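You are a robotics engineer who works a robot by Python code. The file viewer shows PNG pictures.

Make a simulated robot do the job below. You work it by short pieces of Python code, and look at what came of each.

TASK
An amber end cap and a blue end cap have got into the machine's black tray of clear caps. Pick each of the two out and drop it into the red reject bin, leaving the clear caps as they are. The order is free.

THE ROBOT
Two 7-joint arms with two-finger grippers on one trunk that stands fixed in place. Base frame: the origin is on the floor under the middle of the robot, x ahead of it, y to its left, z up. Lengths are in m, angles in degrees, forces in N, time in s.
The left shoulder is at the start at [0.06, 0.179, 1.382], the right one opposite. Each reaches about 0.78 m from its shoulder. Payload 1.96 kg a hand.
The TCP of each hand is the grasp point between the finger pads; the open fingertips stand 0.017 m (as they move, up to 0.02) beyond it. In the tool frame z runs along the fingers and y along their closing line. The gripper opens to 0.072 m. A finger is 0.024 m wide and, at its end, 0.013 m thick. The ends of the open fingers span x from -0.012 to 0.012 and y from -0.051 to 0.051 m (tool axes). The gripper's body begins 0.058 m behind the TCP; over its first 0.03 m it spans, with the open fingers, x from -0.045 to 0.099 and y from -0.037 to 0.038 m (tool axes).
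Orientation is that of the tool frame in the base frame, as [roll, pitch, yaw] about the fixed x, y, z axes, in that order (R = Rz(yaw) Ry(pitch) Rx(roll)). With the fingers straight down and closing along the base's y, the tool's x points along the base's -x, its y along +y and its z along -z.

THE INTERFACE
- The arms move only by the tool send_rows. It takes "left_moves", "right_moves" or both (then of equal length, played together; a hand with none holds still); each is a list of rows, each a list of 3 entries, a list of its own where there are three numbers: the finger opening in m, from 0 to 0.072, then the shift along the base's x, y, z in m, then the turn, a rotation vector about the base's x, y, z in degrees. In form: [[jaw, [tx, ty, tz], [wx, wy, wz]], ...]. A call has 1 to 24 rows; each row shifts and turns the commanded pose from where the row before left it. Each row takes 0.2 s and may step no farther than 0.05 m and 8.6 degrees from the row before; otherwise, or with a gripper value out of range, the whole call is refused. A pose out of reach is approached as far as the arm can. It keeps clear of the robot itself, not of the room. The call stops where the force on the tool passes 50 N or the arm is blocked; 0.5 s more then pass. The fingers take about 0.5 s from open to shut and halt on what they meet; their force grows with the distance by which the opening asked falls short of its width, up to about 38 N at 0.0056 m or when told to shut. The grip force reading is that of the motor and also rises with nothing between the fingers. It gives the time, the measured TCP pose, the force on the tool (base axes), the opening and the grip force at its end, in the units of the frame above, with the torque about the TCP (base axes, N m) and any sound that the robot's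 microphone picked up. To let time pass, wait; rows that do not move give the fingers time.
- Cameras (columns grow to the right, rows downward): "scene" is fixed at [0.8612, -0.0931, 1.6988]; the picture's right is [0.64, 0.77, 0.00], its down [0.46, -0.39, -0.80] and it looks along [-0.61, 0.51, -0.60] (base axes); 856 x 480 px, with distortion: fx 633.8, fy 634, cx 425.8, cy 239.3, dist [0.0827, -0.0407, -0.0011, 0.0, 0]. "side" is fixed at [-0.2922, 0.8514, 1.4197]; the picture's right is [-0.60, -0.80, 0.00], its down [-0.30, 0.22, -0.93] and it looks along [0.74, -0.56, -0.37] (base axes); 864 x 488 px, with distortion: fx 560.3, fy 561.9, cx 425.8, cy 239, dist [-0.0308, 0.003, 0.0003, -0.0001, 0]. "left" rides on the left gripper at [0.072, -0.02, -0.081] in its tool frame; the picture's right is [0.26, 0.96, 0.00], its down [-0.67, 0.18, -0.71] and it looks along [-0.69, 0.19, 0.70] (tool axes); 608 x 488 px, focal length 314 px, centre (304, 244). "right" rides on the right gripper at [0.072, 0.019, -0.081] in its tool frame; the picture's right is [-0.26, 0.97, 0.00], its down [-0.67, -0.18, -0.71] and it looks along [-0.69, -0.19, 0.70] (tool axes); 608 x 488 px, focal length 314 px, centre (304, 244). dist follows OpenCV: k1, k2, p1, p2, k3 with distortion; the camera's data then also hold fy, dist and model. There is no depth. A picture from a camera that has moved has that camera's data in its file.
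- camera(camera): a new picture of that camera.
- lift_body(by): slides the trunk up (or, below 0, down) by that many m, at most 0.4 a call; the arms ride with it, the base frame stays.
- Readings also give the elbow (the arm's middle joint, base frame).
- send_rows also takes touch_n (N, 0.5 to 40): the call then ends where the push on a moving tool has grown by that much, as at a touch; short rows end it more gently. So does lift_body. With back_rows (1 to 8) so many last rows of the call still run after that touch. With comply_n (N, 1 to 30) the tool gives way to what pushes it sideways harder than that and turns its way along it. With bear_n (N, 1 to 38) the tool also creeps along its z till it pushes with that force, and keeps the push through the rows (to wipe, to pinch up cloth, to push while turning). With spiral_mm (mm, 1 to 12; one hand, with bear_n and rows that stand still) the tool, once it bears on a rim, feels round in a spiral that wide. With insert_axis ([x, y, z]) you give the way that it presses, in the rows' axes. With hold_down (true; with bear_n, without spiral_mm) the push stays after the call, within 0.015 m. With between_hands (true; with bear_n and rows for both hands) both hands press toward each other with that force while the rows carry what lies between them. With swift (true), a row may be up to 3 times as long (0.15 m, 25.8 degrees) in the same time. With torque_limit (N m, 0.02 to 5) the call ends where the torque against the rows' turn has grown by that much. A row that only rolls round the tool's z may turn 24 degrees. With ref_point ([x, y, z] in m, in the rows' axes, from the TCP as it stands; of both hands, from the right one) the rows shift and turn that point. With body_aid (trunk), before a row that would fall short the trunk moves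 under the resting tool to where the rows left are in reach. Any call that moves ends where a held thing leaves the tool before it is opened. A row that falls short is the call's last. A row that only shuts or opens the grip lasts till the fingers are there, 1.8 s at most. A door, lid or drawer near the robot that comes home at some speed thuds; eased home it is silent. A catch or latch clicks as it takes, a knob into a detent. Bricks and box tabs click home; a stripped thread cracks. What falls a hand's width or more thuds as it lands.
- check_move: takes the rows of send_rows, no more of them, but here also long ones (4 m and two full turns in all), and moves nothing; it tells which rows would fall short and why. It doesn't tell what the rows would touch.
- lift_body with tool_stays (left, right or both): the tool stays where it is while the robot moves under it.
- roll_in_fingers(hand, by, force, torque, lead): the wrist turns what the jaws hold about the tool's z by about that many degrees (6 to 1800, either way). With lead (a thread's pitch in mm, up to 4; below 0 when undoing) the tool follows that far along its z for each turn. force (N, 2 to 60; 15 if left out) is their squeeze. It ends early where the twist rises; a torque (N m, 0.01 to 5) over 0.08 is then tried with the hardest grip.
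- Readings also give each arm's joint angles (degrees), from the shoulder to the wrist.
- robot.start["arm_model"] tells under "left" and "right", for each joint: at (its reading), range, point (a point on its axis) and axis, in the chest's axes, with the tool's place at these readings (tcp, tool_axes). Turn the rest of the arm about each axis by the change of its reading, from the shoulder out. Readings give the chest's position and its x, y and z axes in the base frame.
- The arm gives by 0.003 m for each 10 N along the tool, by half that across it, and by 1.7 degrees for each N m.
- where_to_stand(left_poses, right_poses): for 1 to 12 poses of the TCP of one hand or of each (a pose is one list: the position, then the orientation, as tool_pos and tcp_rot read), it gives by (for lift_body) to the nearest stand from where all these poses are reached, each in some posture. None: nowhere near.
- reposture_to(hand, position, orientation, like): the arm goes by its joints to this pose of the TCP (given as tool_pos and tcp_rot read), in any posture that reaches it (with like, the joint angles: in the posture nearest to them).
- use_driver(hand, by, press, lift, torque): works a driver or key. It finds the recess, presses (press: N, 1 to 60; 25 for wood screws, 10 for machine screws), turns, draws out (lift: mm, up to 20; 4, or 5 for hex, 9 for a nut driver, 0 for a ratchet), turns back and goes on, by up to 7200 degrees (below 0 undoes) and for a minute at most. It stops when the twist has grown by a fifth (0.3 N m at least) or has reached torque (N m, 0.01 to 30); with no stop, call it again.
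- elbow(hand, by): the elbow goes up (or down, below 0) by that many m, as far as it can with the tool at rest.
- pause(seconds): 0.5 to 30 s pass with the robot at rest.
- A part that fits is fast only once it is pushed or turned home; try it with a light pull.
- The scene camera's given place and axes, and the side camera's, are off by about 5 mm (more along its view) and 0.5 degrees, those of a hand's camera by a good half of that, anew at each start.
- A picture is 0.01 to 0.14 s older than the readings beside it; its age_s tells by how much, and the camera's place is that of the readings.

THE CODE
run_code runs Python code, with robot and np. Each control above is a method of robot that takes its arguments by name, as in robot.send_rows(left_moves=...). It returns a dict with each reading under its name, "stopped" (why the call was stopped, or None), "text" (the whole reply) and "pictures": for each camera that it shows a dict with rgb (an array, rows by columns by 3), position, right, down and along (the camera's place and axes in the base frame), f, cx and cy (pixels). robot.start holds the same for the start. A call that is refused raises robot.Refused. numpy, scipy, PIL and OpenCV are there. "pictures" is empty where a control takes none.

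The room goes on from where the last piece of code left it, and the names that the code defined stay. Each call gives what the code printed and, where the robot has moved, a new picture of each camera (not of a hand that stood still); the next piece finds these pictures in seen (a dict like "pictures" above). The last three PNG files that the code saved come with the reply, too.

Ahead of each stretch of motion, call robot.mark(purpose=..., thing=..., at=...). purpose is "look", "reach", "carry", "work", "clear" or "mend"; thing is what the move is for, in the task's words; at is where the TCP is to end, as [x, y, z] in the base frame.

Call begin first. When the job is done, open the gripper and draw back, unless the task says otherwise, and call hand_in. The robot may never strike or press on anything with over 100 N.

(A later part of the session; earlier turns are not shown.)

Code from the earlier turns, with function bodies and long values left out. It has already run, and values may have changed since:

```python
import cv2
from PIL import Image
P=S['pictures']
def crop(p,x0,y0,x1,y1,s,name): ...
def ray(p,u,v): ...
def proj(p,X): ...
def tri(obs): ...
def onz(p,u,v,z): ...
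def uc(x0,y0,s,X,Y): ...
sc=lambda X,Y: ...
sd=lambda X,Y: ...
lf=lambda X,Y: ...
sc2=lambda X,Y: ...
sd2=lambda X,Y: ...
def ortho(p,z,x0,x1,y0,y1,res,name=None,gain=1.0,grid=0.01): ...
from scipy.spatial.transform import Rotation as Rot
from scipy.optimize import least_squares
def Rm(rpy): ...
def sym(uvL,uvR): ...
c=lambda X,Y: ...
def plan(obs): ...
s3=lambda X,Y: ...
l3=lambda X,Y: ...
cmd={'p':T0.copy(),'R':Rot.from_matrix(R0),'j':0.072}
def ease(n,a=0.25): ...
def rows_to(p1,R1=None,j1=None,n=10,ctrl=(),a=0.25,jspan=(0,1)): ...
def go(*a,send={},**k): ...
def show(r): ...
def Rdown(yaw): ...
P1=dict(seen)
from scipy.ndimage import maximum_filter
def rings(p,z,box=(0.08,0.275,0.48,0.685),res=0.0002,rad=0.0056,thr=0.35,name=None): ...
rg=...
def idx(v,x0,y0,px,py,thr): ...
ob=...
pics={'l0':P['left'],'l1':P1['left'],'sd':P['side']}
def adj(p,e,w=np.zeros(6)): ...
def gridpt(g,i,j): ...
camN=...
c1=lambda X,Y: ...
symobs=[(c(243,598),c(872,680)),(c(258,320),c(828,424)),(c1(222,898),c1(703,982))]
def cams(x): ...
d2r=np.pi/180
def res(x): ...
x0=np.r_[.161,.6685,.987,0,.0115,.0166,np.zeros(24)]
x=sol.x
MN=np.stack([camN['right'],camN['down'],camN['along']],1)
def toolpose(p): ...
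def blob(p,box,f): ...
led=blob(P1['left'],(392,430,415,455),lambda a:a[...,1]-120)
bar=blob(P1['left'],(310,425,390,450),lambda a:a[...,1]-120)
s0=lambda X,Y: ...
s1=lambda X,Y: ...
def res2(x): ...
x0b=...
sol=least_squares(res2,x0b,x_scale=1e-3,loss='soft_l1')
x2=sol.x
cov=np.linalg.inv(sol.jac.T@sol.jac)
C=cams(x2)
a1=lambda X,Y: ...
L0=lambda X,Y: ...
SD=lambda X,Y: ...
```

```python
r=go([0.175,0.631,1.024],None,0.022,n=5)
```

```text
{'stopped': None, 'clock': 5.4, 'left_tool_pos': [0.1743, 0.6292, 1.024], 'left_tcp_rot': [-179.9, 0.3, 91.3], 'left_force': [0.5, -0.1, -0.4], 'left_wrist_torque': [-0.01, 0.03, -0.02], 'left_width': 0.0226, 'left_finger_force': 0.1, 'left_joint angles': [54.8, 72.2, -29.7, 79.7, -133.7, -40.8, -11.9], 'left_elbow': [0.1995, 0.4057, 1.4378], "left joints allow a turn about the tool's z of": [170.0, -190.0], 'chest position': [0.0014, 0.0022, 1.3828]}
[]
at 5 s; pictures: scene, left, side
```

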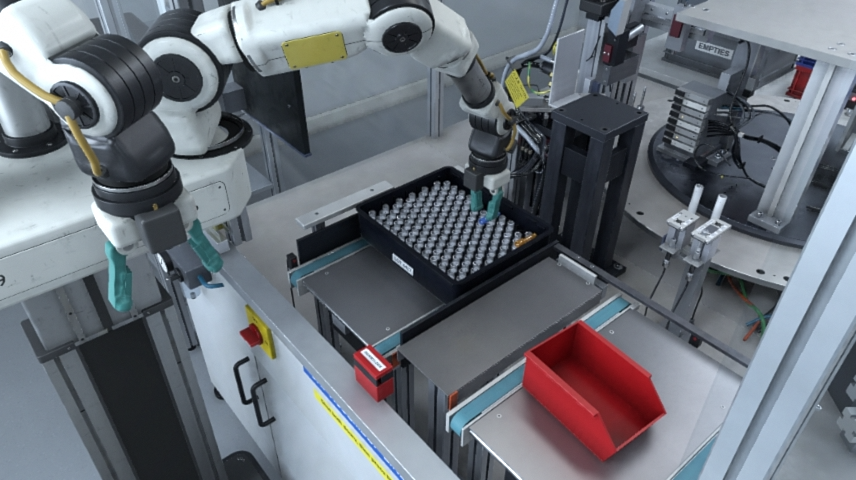

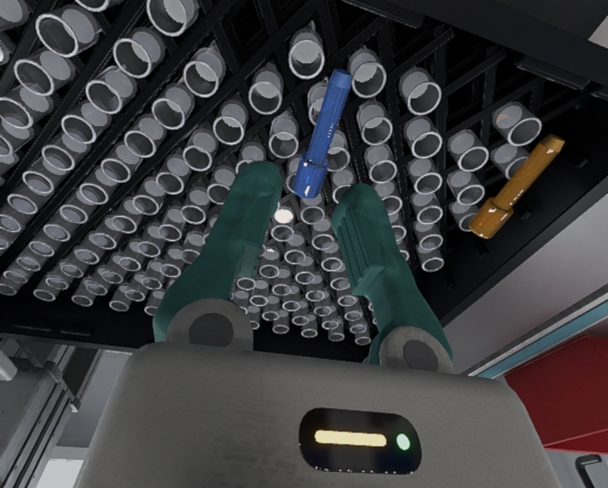

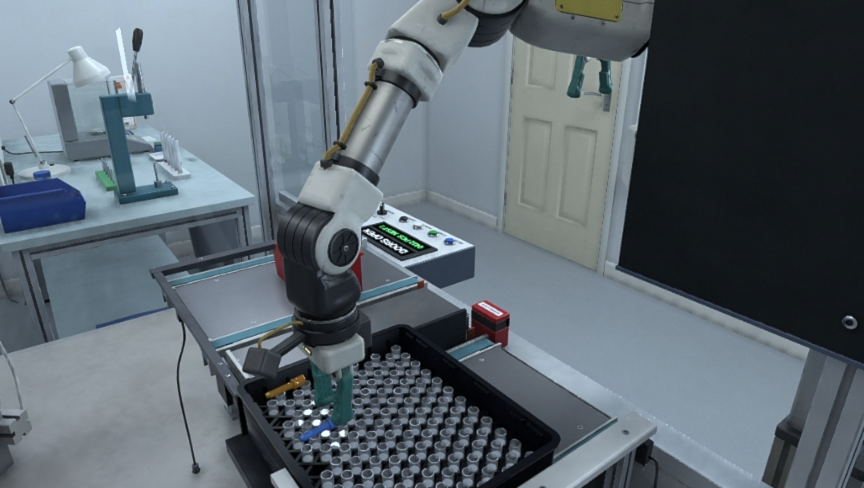

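```python
P2=dict(seen);r2=r
G=x2[:6];EH=x2[6:12];camH=adj(camN,EH)
def locate(p,thr=0.6,box=(0.08,0.275,0.48,0.685)):
    w=np.zeros(6)
    for it in range(2):
        v=rings(adj(p,EH,w),G[2],box=box,rad=0.0059,thr=0.45);o=idx(v,G[0],G[1],G[4],G[5],thr)
        s=least_squares(lambda w:np.r_[((proj(adj(p,EH,w),gridpt(G,o[:,0],o[:,1]))-o[:,2:])/.3).ravel(),w[:3]/.002,w[3:]/.01],w,x_scale=1e-3,loss='soft_l1');w=s.x
    R,T=toolpose(adj(p,np.zeros(6),w));print('n',len(o),'w',w*1000,'rms',np.std(s.fun),'tool',T,Rot.from_matrix(R).as_euler('xyz',degrees=True),'raw',toolpose(p)[1])
    return adj(p,EH,w),R,T
q1,_,_=locate(P1['left']);q2,R2,T2=locate(P2['left'])
crop(P2['left'],210,50,410,300,4,'a.png')
crop(P2['side'],285,360,375,455,10,'b.png')
ortho(q2,0.9955,0.15,0.30,0.58,0.70,0.00015,'c.png',gain=0.6)
```

```text
n 54 w [-0.3992 -0.2054  0.1641  1.5758 -2.1284 -0.0701] rms 0.8728052203276773 tool [0.1725 0.6287 1.061 ] [179.8562  -0.0852  91.3827] raw [0.1728 0.6288 1.0609]
n 54 w [-0.1555 -1.8563  1.0002  0.9287 -0.6334 -0.7713] rms 1.0274298610856316 tool [0.1728 0.6283 1.025 ] [-179.9356    0.2115   91.3685] raw [0.1729 0.6301 1.0241]
at 5 s; pictures: a.png, b.png, c.png
```

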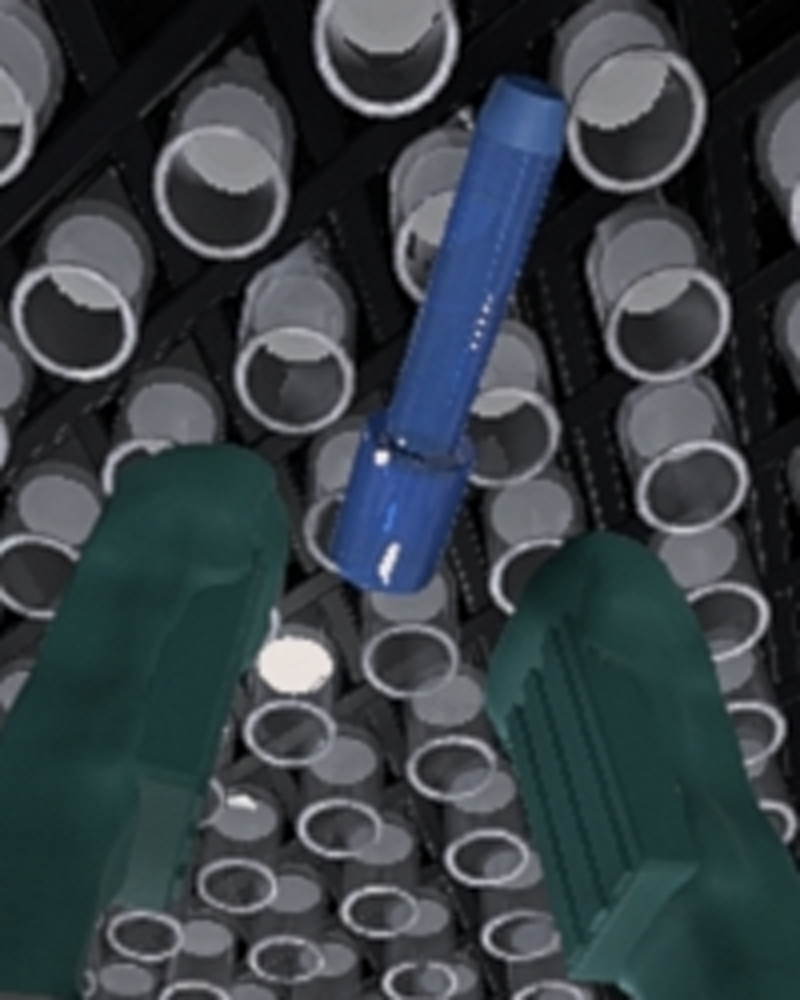

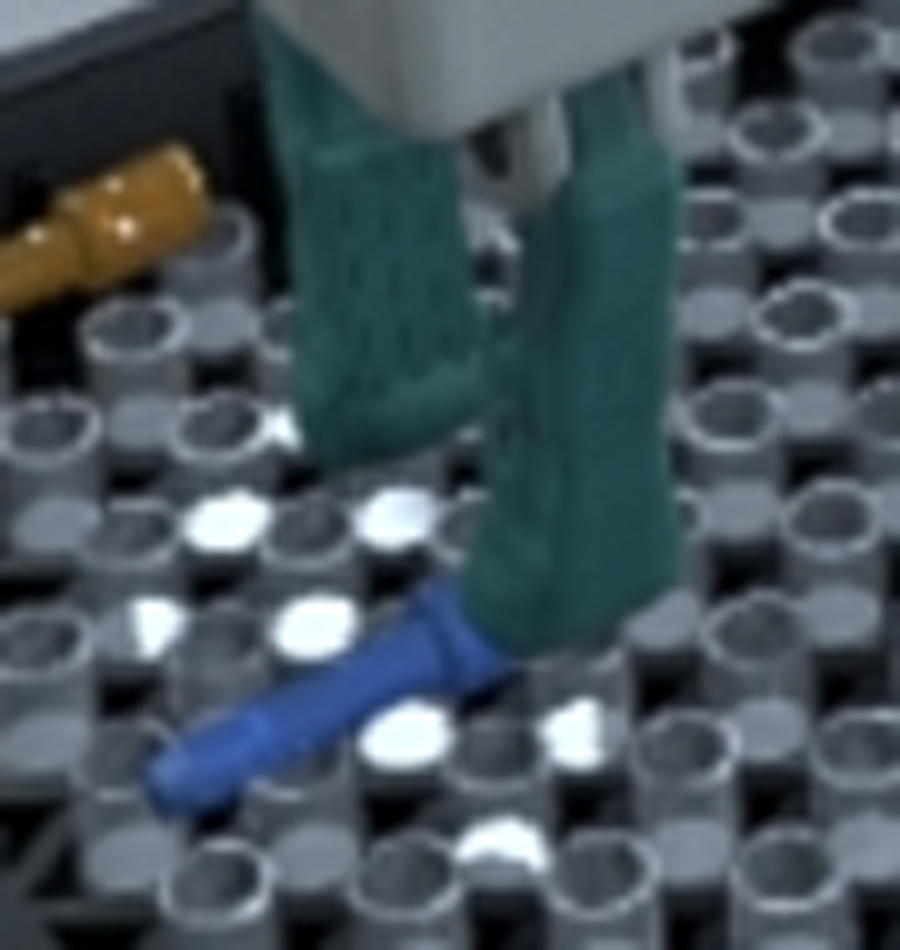

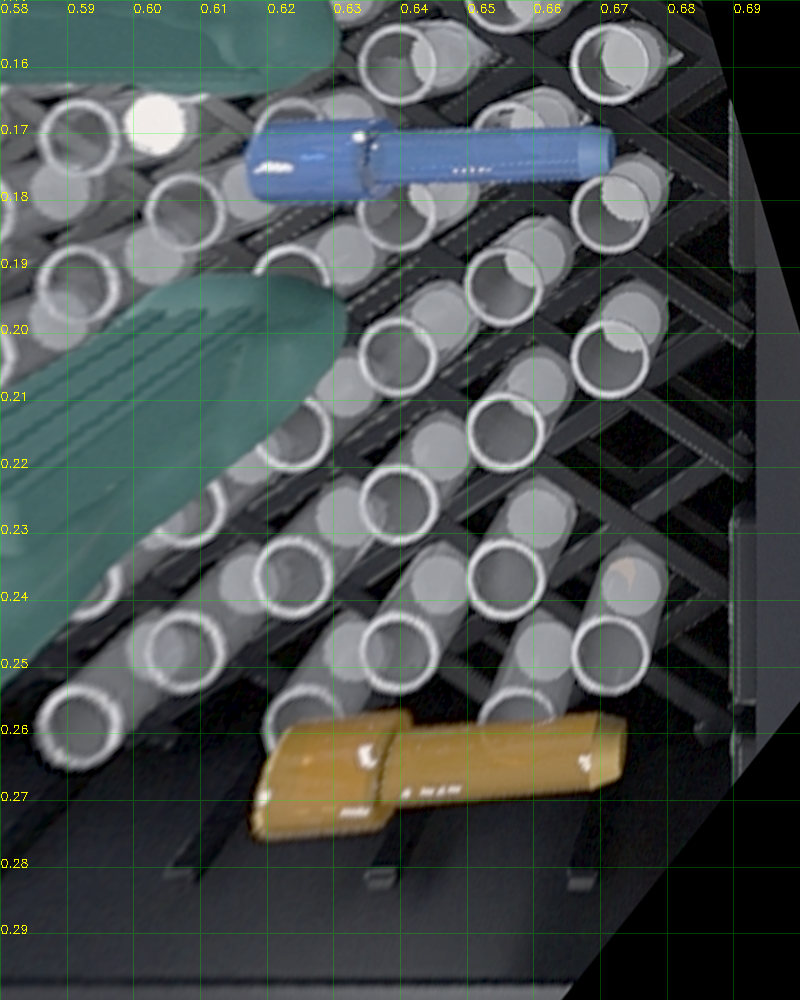

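```python
rows=[[0.022,[0.0005,0.001,-0.004],[0,0,0]],[0.022,[0.0005,0.001,-0.004],[0,0,0]],[0.022,[0,0,-0.0025],[0,0,0]],[0.022,[0,0,-0.0013],[0,0,0]]]+[[0.022,[0,0,-0.0007],[0,0,0]]]*5
r=robot.send_rows(left_moves=rows,touch_n=2.0);show(r);print(r['text'])
q3,R3,T3=locate(r['pictures']['left'])
crop(r['pictures']['left'],210,50,410,300,4,'a.png')
crop(r['pictures']['side'],285,360,375,455,10,'b.png')
```

```text
{'stopped': None, 'clock': 7.5, 'left_tool_pos': [0.1743, 0.6336, 1.009], 'left_tcp_rot': [-179.9, 0.3, 91.3], 'left_force': [0.3, 0.3, -0.4], 'left_wrist_torque': [-0.03, 0.01, 0.0], 'left_width': 0.0226, 'left_finger_force': 0.0, 'left_joint angles': [56.3, 74.8, -28.2, 76.6, -134.9, -40.1, -10.6], 'left_elbow': [0.1949, 0.4089, 1.4236], "left joints allow a turn about the tool's z of": [170.0, -190.0], 'chest position': [0.0014, 0.0022, 1.3824]}
[]
clock: 7.5
left_tool_pos: [0.1743, 0.6336, 1.009]
left_tcp_rot: [-179.9, 0.3, 91.3]
left_force: [0.3, 0.3, -0.4]
left_wrist_torque: [-0.03, 0.01, 0.0]
left_width: 0.0226
left_finger_force: 0.0
left_joint angles: [56.3, 74.8, -28.2, 76.6, -134.9, -40.1, -10.6]
left_elbow: [0.1949, 0.4089, 1.4236]
right_tool_pos: [0.3396, 0.0207, 1.2992]
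right_tcp_rot: [-179.9, -0.1, -180.0]
right_force: [0.3, -0.3, 0.8]
right_wrist_torque: [-0.01, -0.05, 0.01]
right_width: 0.0719
right_finger_force: 0.0
right_joint angles: [-35.2, 7.1, 0.0, 119.0, 0.0, 53.9, 35.2]
right_elbow: [0.1139, -0.1405, 1.6467]
left joints allow a turn about the tool's z of: [170.0, -190.0]
trunk travel left (down, up): [-0.927, 0.063]
chest position: [0.0014, 0.0022, 1.3824]
chest axes: [[1.0, 0.0, -0.0009], [0.0, 1.0, -0.0019], [0.0009, 0.0019, 1.0]]
Traceback (most recent call last):
  File "code14", line 4, in <module>
    q3,R3,T3=locate(r['pictures']['left'])
                    ~~~~~~~~~~~~~^^^^^^^^
KeyError: 'left'
at 8 s; pictures: scene, left, side
```

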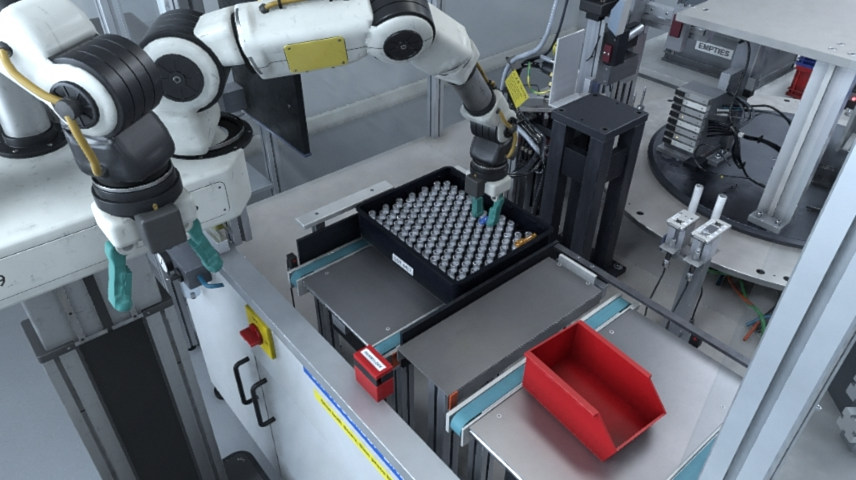

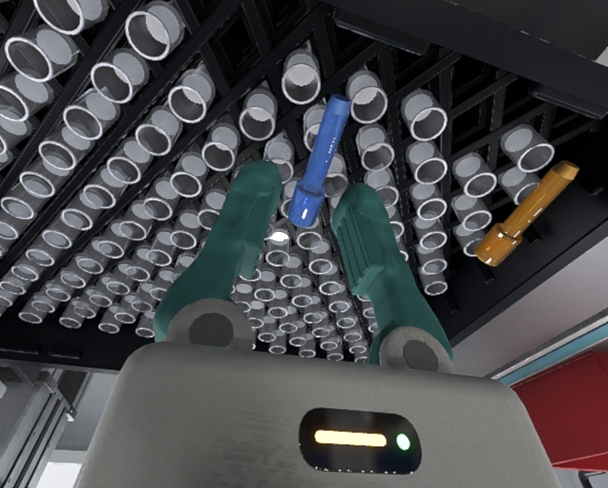

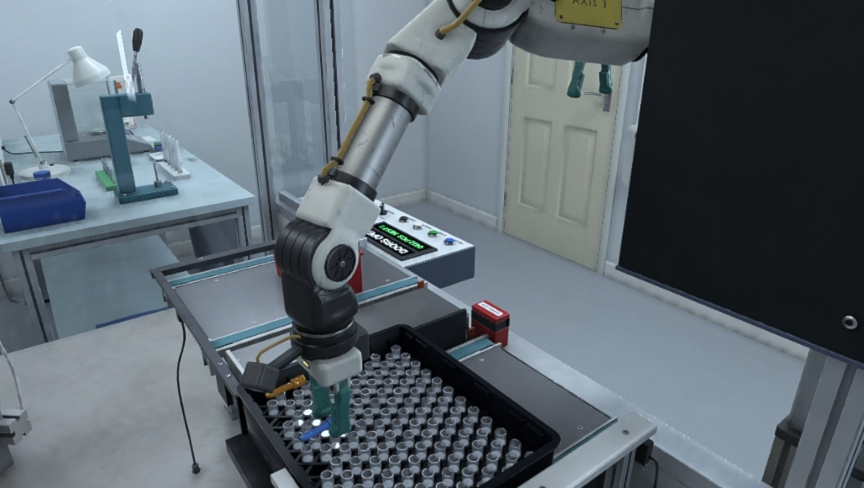

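```python
cmd['p']=cmd['p']+np.sum([w[1] for w in rows],0);print(cmd['p'])
P3=dict(seen)
q3,R3,T3=locate(P3['left'])
crop(P3['left'],220,80,400,300,5,'a.png')
crop(P3['side'],285,370,375,455,10,'b.png')
crop(P3['scene'],455,180,525,245,13,'c.png')
```

```text
[0.176  0.633  1.0087]
n 51 w [-0.996  -1.3921  2.5298  0.04   -1.4116 -0.4994] rms 1.1395351094440658 tool [0.1737 0.6316 1.0097] [-179.9556    0.2209   91.3686] raw [0.1746 0.633  1.0071]
at 8 s; pictures: a.png, b.png, c.png
```

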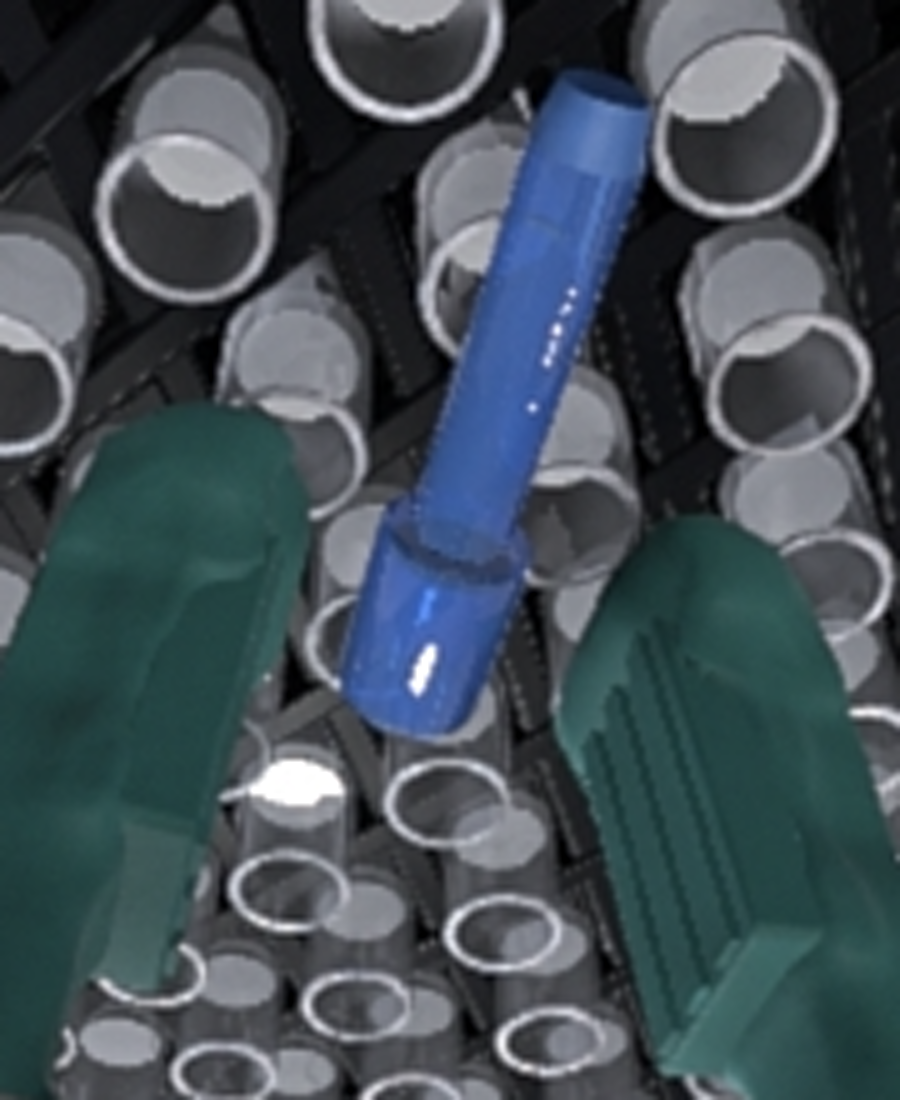

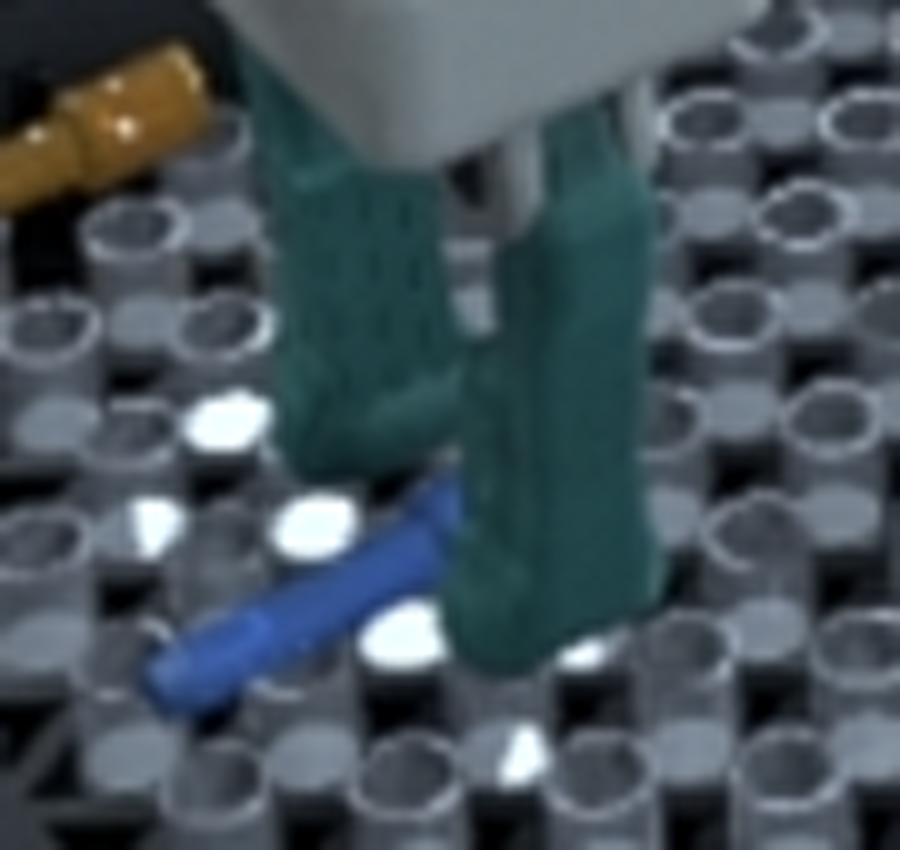

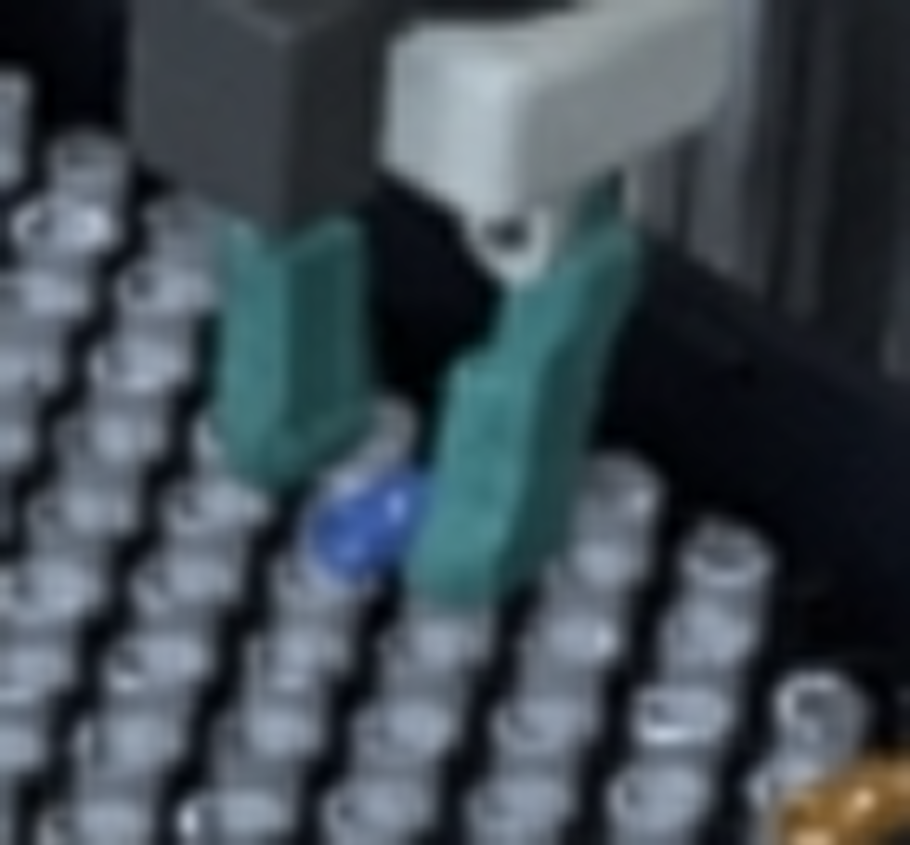

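```python
rows=[[0.022,[0,0,-0.0005],[0,0,0]]]*7
r=robot.send_rows(left_moves=rows,touch_n=1.5);show(r)
p=robot.camera(camera='left')['pictures']['left']
q4,R4,T4=locate(p)
crop(p,220,80,400,300,5,'a.png')
```

```text
{'stopped': None, 'clock': 9.3, 'left_tool_pos': [0.1735, 0.6325, 1.0058], 'left_tcp_rot': [-179.9, 0.3, 91.3], 'left_force': [0.0, 0.7, 0.6], 'left_wrist_torque': [-0.02, 0.05, 0.0], 'left_width': 0.0226, 'left_finger_force': 0.1, 'left_joint angles': [56.4, 75.3, -28.1, 76.2, -134.7, -39.9, -10.7], 'left_elbow': [0.1952, 0.4115, 1.4205], "left joints allow a turn about the tool's z of": [170.0, -190.0], 'chest position': [0.0014, 0.0022, 1.3825]}
[]
n 50 w [-0.422  -1.6405  1.312  -1.4896 -1.9457 -2.4095] rms 1.0969921000353149 tool [0.1733 0.6313 1.0065] [-179.9534    0.229    91.3657] raw [0.1738 0.6331 1.005 ]
at 9 s; pictures: scene, left, side, a.png
```

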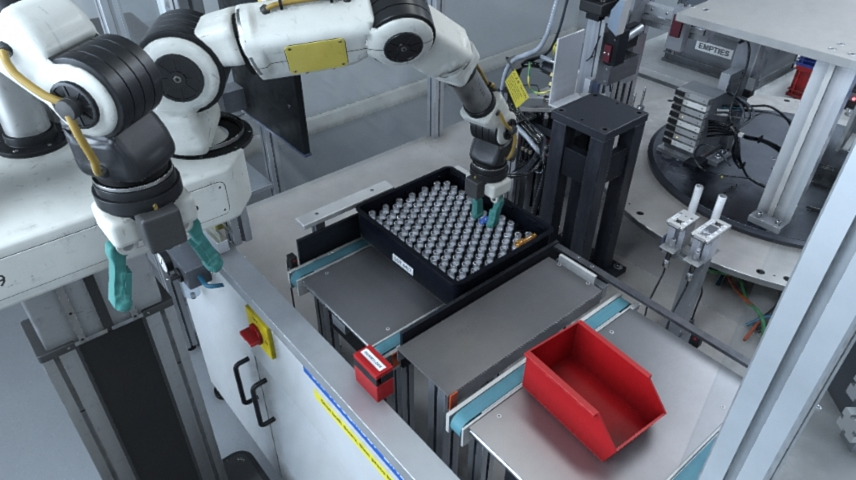

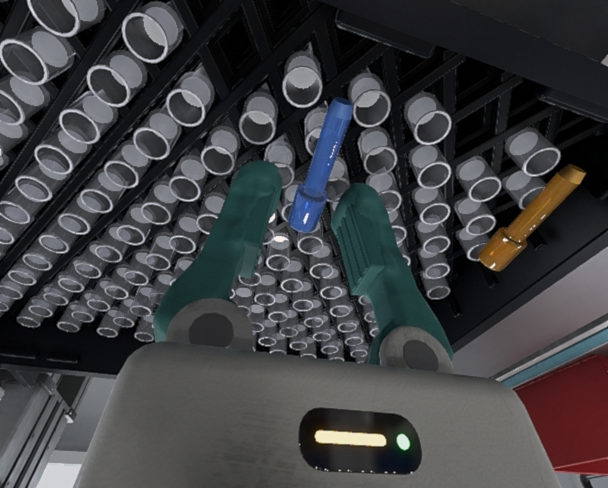

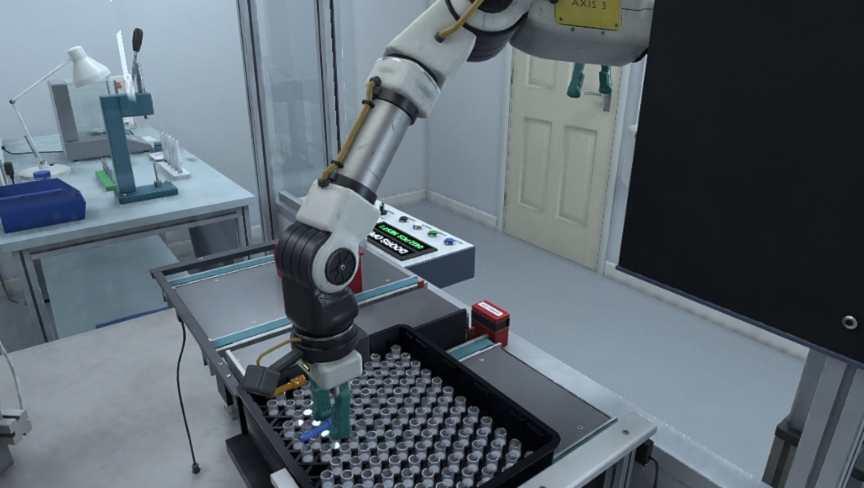

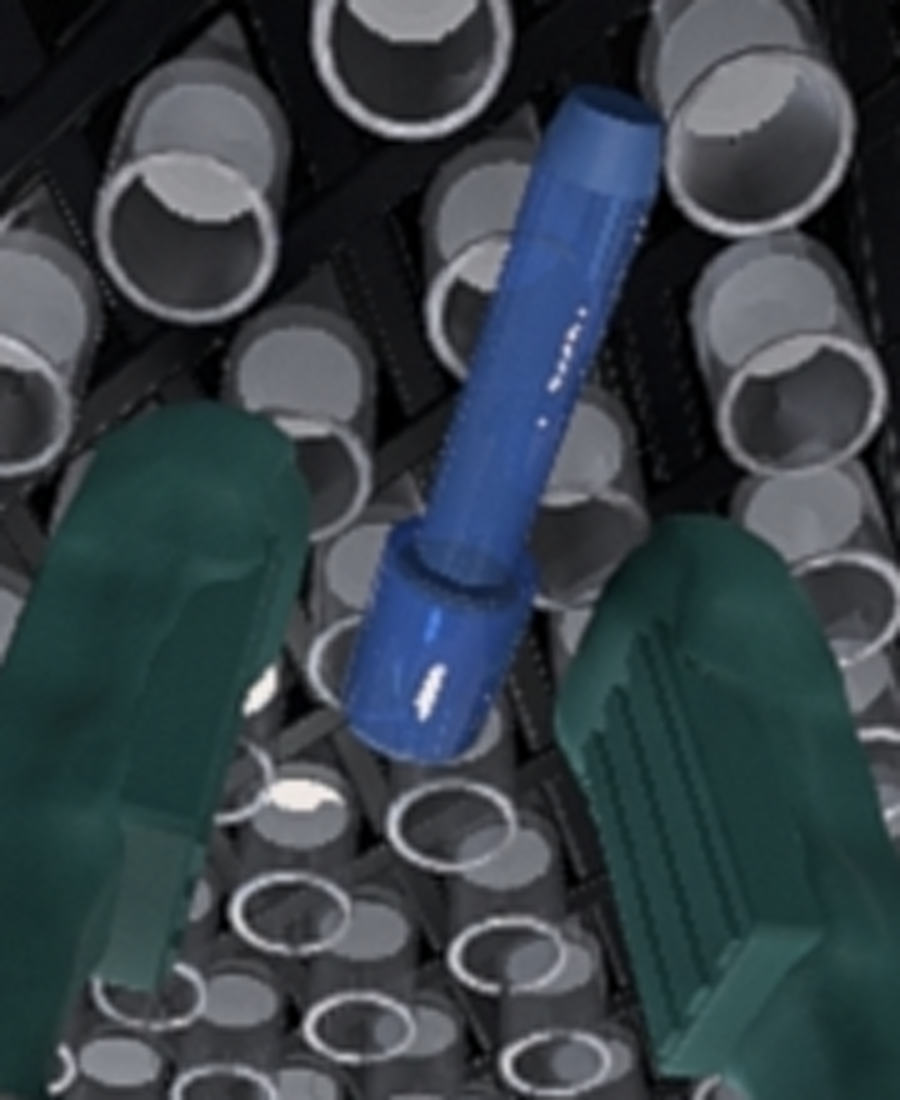

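```python
cmd['p']=cmd['p']+np.sum([w[1] for w in rows],0);print(cmd['p'])
P4=dict(seen)
r=robot.send_rows(left_moves=[[0.009,[0,0,0],[0,0,0]]]);cmd['j']=0.009;show(r)
p=robot.camera(camera='left')['pictures']['left']
q5,R5,T5=locate(p)
crop(p,220,80,400,300,5,'a.png')
```

```text
[0.176  0.633  1.0052]
{'stopped': None, 'clock': 10.3, 'left_tool_pos': [0.1736, 0.6332, 1.0068], 'left_tcp_rot': [179.9, -0.1, 91.3], 'left_force': [0.9, 0.1, 0.0], 'left_mean force': [0.0, -0.02, 0.09], 'left_wrist_torque': [-0.01, 0.01, -0.02], 'left_width': 0.0119, 'left_finger_force': 15.9, 'left_joint angles': [56.5, 75.0, -27.9, 76.8, -134.5, -39.4, -11.2], 'left_elbow': [0.1952, 0.4109, 1.4207], "left joints allow a turn about the tool's z of": [170.0, -190.0], 'chest position': [0.0013, 0.0021, 1.3824]}
[]
n 51 w [-0.2745 -1.6261  0.3773  1.7482 -1.914  -0.2592] rms 1.1227782037948875 tool [0.1731 0.6311 1.0072] [179.8051  -0.0617  91.3721] raw [0.1733 0.6325 1.0069]
at 10 s; pictures: scene, left, side, a.png
```

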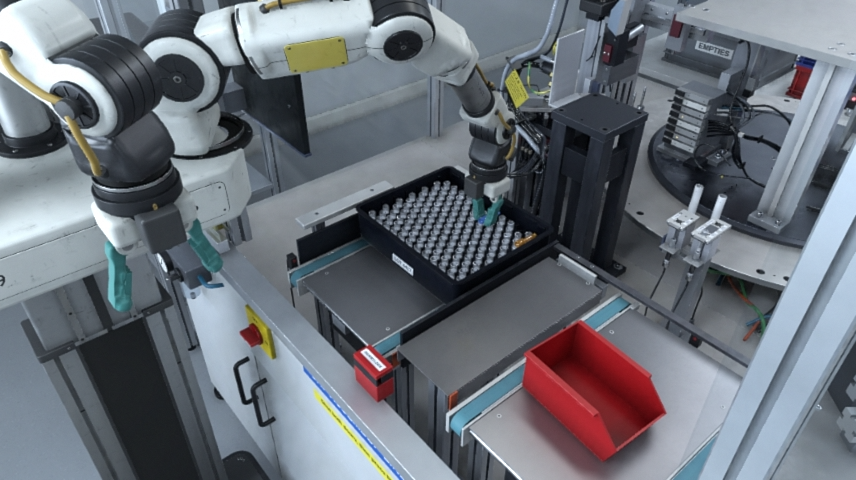

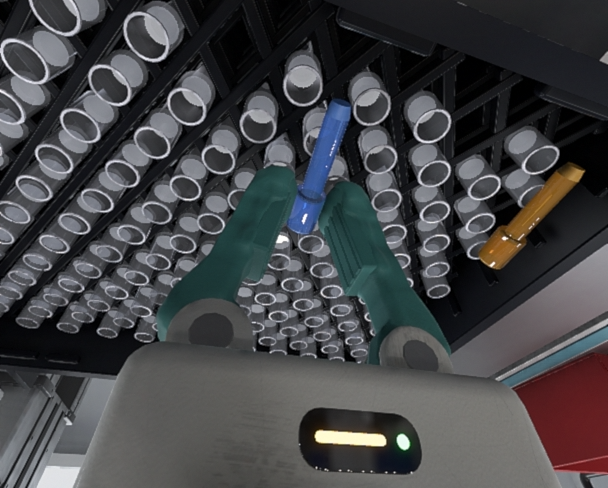

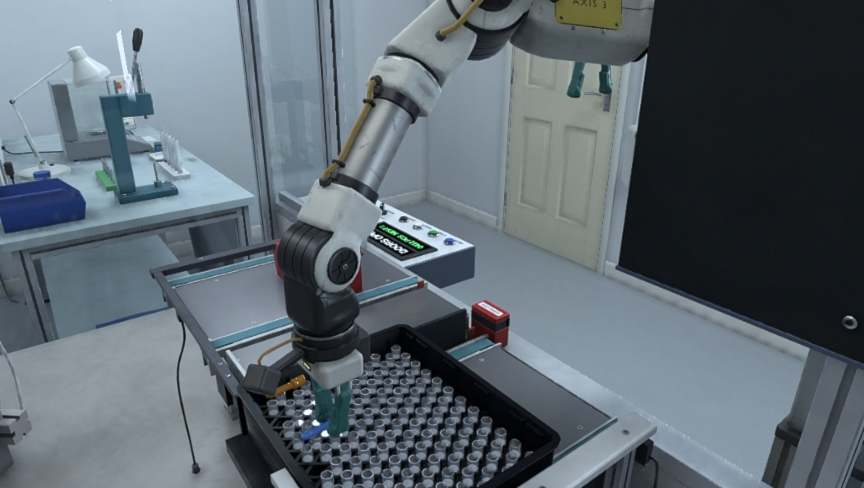

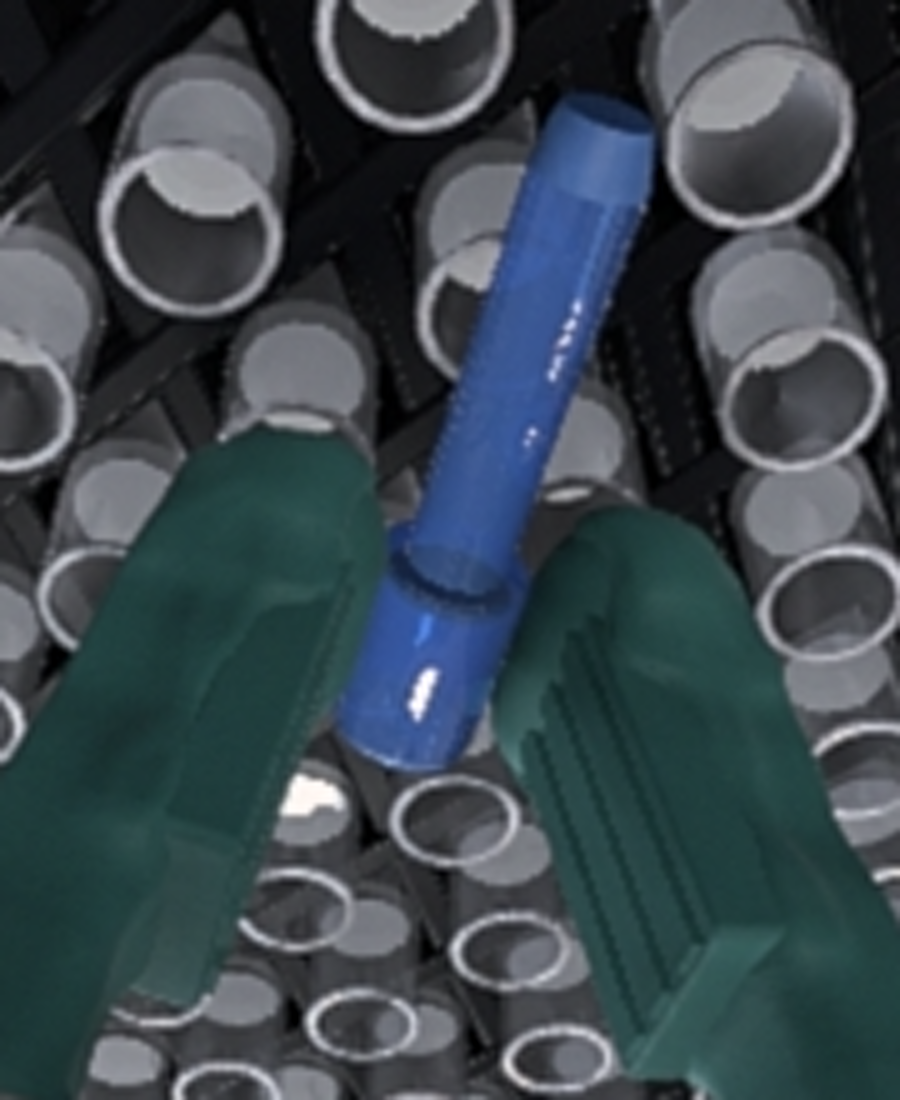

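```python
P5=dict(seen)
BIN=[0.54,0.443,1.012]
ct=[[0.176,0.633,1.10],[0.176,0.633,1.14],[0.54,0.443,1.16],[0.54,0.443,1.13]]
rows,new,Q=rows_to(BIN,n=20,ctrl=ct,a=0.3);print(Q)
t=robot.check_move(left_moves=rows)['text'];print(t)
if 'every row' in t:
    robot.mark(purpose='carry',thing='blue end cap',at=BIN)
    r=go(BIN,n=20,ctrl=ct,a=0.3)
```

```text
[[0.176  0.633  1.0052]
 [0.176  0.633  1.0098]
 [0.1762 0.6329 1.0233]
 [0.1785 0.6317 1.0446]
 [0.1887 0.6264 1.07  ]
 [0.2103 0.6151 1.0914]
 [0.2383 0.6005 1.1062]
 [0.2683 0.5848 1.1162]
 [0.299  0.5688 1.1231]
 [0.33   0.5526 1.1277]
 [0.3613 0.5363 1.1304]
 [0.3926 0.52   1.1312]
 [0.4238 0.5036 1.13  ]
 [0.4549 0.4874 1.126 ]
 [0.4854 0.4715 1.118 ]
 [0.5133 0.457  1.1028]
 [0.532  0.4472 1.0784]
 [0.5386 0.4437 1.0516]
 [0.5399 0.4431 1.0301]
 [0.54   0.443  1.0166]
 [0.54   0.443  1.012 ]]
every row is in reach
{'stopped': None, 'clock': 14.7, 'left_tool_pos': [0.5386, 0.4415, 1.0129], 'left_tcp_rot': [-179.8, 0.1, 91.4], 'left_force': [-0.1, 0.5, -0.2], 'left_wrist_torque': [0.0, 0.02, -0.01], 'left_width': 0.0119, 'left_finger_force': 15.9, 'left_joint angles': [16.4, 91.4, -35.1, 38.6, -137.3, -58.2, 50.0], 'left_elbow': [0.3154, 0.2729, 1.3479], "left joints allow a turn about the tool's z of": [230.0, -120.0], 'chest position': [0.0033, 0.0015, 1.3815]}
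[]
at 15 s; pictures: scene, left, side
```

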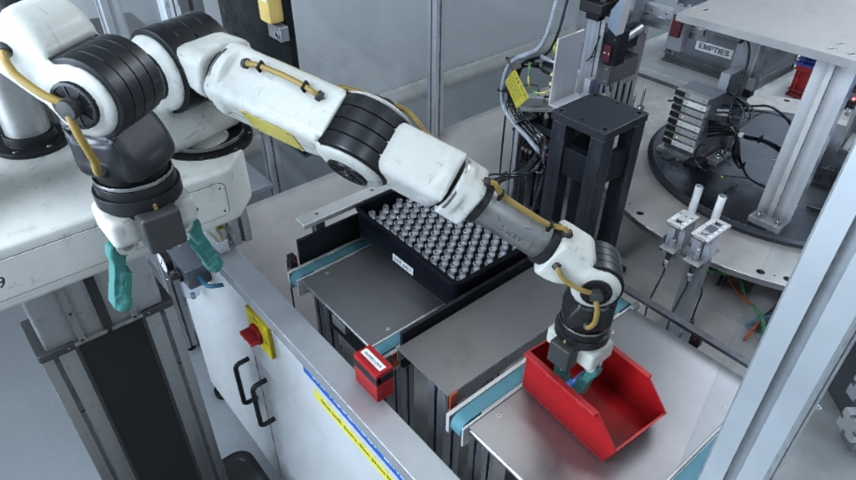

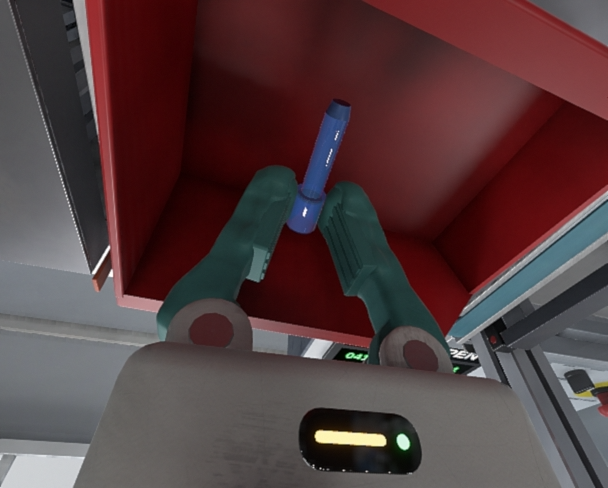

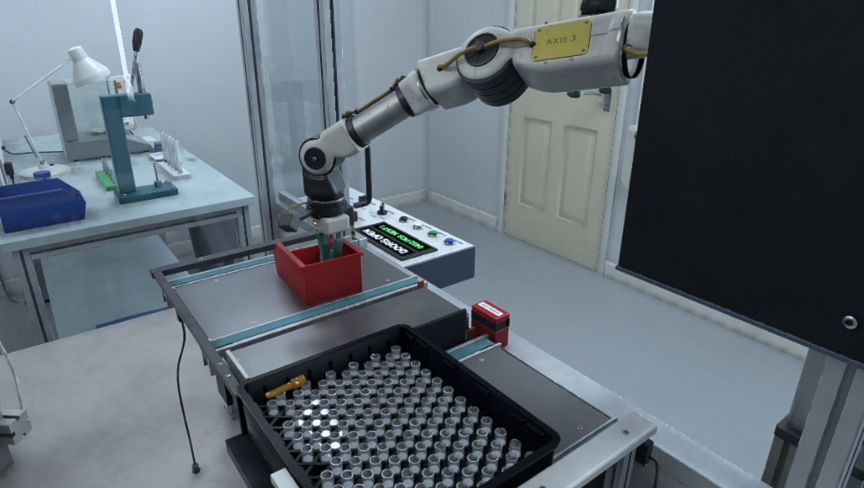

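```python
from scipy.ndimage import map_coordinates,gaussian_filter1d
V={'l0':C['l0'],'sd':C['sd'],'q1':q1,'q2':q2,'q3':q3,'q4':q4}
def edge(p,z,xr,ys,sign=1):
    xs=np.arange(*xr,0.0001);pr=[]
    g=p['rgb'].astype(float).mean(2)
    for y in ys:
        uv=proj(p,np.stack([xs,xs*0+y,xs*0+z],1));pr.append(map_coordinates(g,uv.T[::-1],order=1))
    d=gaussian_filter1d(np.mean(pr,0),3,order=1)*sign;return xs[np.argmax(d)]
for nm,xr in (('inner',(0.276,0.286)),('outer',(0.286,0.298))):
    A=[];b=[]
    for k,p in V.items():
        e=edge(p,1.005,xr,np.arange(0.60,0.66,0.001));o=p['position'];s=(e-o[0])/(1.005-o[2]);A.append([1,-s]);b.append(e-s*1.005);print(k,round(e,4),round(s,2),end='; ')
    s_=np.linalg.lstsq(np.array(A),np.array(b),rcond=None)[0];print('\n',nm,s_,np.array(A)@s_-b)
ims=[ortho(V[k],0.9955,0.245,0.30,0.595,0.705,0.0002,gain=0.45) for k in V]
Image.fromarray(np.vstack([np.hstack(ims[i:i+2]) for i in (0,2,4)])).save('a.png')
# finger profile in the tool's y-z plane
def prof(p,xp,name):
    res=0.0001;ys=np.arange(-0.05,0.05,res);zs=np.arange(-0.06,0.03,res);Y,Z=np.meshgrid(ys,zs)
    uv=proj(camH,np.stack([Y.ravel()*0+xp,Y.ravel(),Z.ravel()],1)).reshape(Y.shape+(2,)).astype(np.float32)
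    im=cv2.remap(p['rgb'],uv[...,0],uv[...,1],cv2.INTER_CUBIC);im=(255*(im/255.)**.6).astype(np.uint8);ov=im.copy()
    for k in range(0,1000,50):
        cv2.line(ov,(k,0),(k,900),(255,255,0),1);cv2.line(ov,(0,k),(1000,k),(255,255,0),1)
    im=cv2.addWeighted(im,.75,ov,.25,0)
    for k in range(0,1000,100): cv2.putText(im,str(k//10-50),(k,12),0,.45,(255,255,0));cv2.putText(im,str(k//10-60),(0,k),0,.45,(255,255,0))
    Image.fromarray(im).save(name)
P6=dict(seen)
prof(P6['left'],0.009,'b.png');prof(P2['left'],0.009,'c.png')
```

```text
l0 0.2834 -0.48; sd 0.2854 -1.39; q1 0.285 -0.96; q2 0.2855 -1.28; q3 0.2857 -1.49; q4 0.2832 -1.52; 
 inner [0.2834 1.0061] [ 0.0005 -0.0005 -0.0006 -0.0007 -0.0007  0.0019]
l0 0.2915 -0.5; sd 0.2942 -1.42; q1 0.2931 -1.01; q2 0.294 -1.36; q3 0.2945 -1.59; q4 0.2947 -1.65; 
 outer [0.2902 1.0078] [ 0.0001 -0.0001 -0.0001 -0.      0.0001  0.0001]
at 15 s; pictures: a.png, b.png, c.png
```

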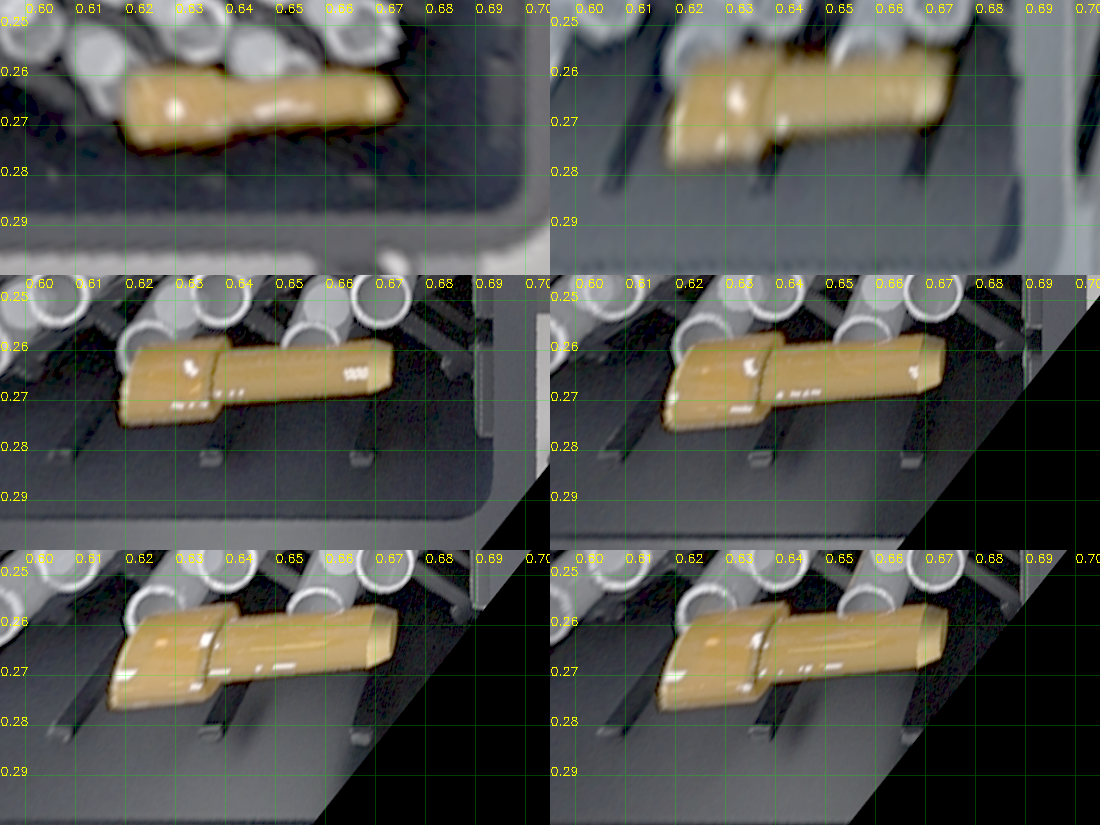

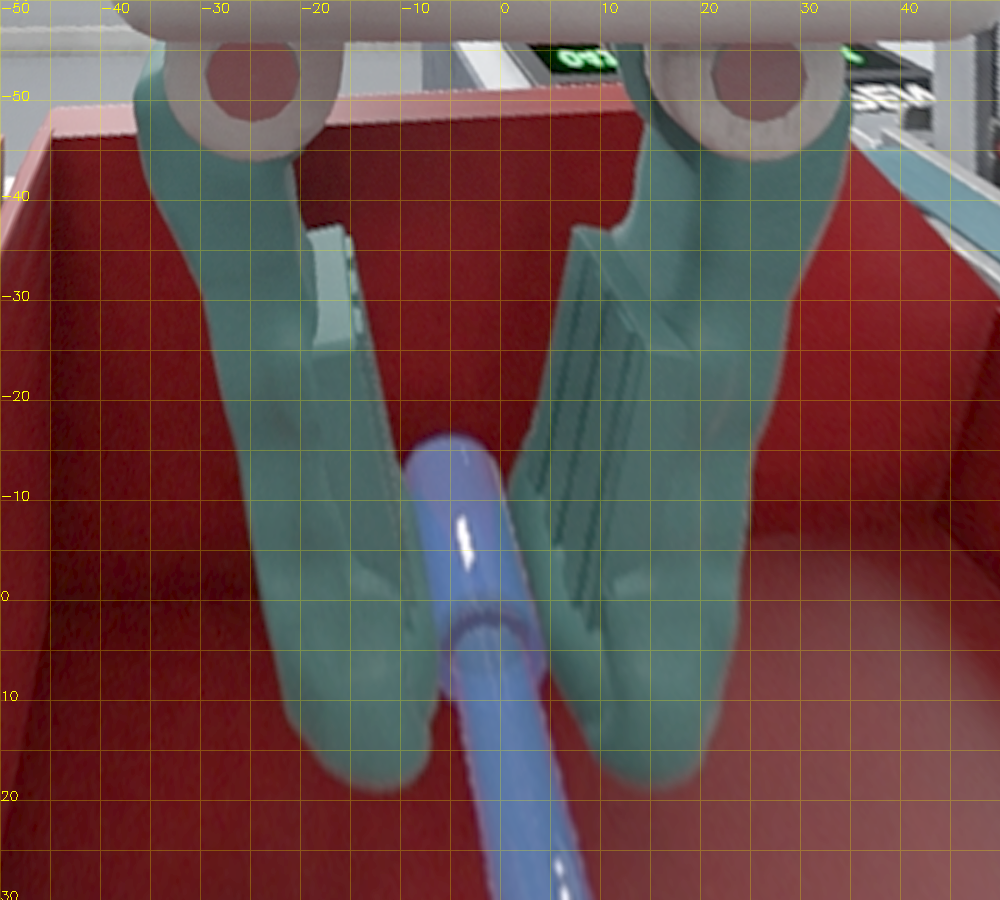

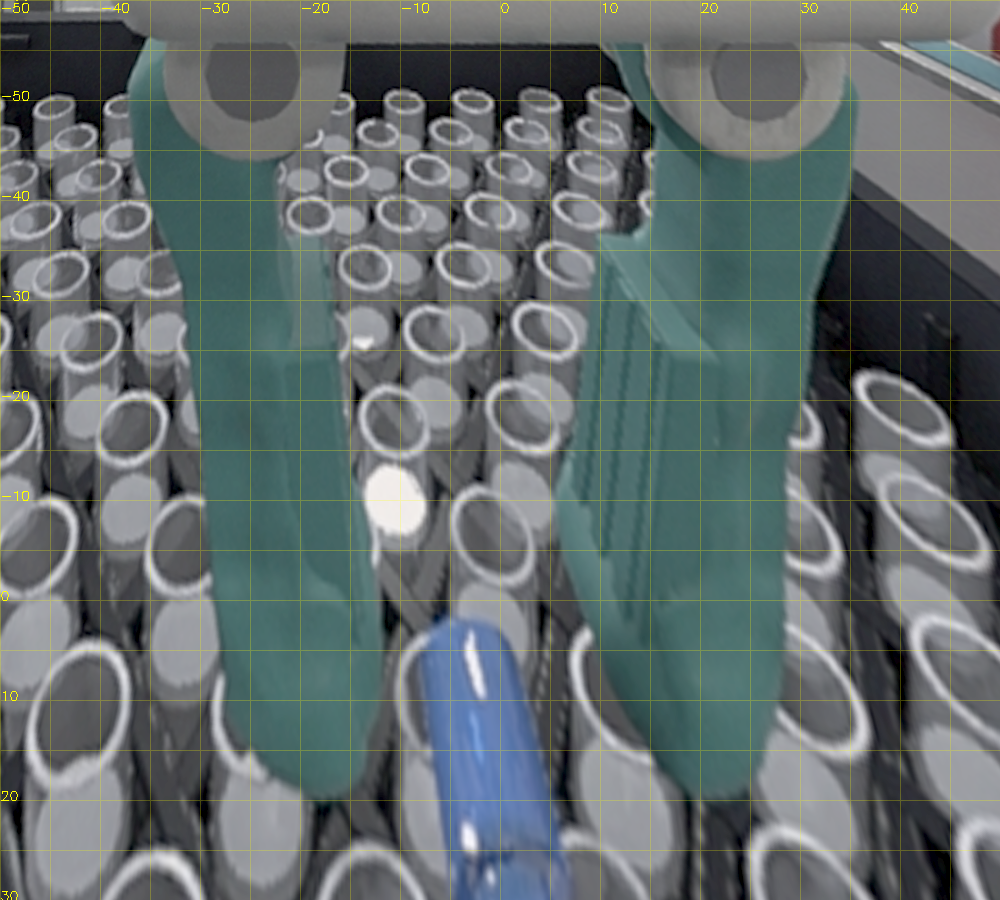

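```python
ims=[ortho(V[k],z,0.215,0.295,0.655,0.715,0.00017,gain=0.45) for z in (1.0078,0.998) for k in ('l0','q1','q2')]
Image.fromarray(np.vstack([np.hstack(ims[i:i+3]) for i in (0,3)])).save('a.png')
prof(P['left'],0.009,'b.png')
AH=[0.2655,0.6465,1.04]
print(robot.check_move(left_moves=[[0.03,[0,0,.1],[0,0,0]],[0.058,list(np.array(AH)+[0,0,.07]-cmd['p']-[0,0,.1]),[0,0,90]],[0.058,[0,0,-.105],[0,0,0]]])['text'])
```

```text
every row is in reach
at 15 s; pictures: scene, side, a.png, b.png
```

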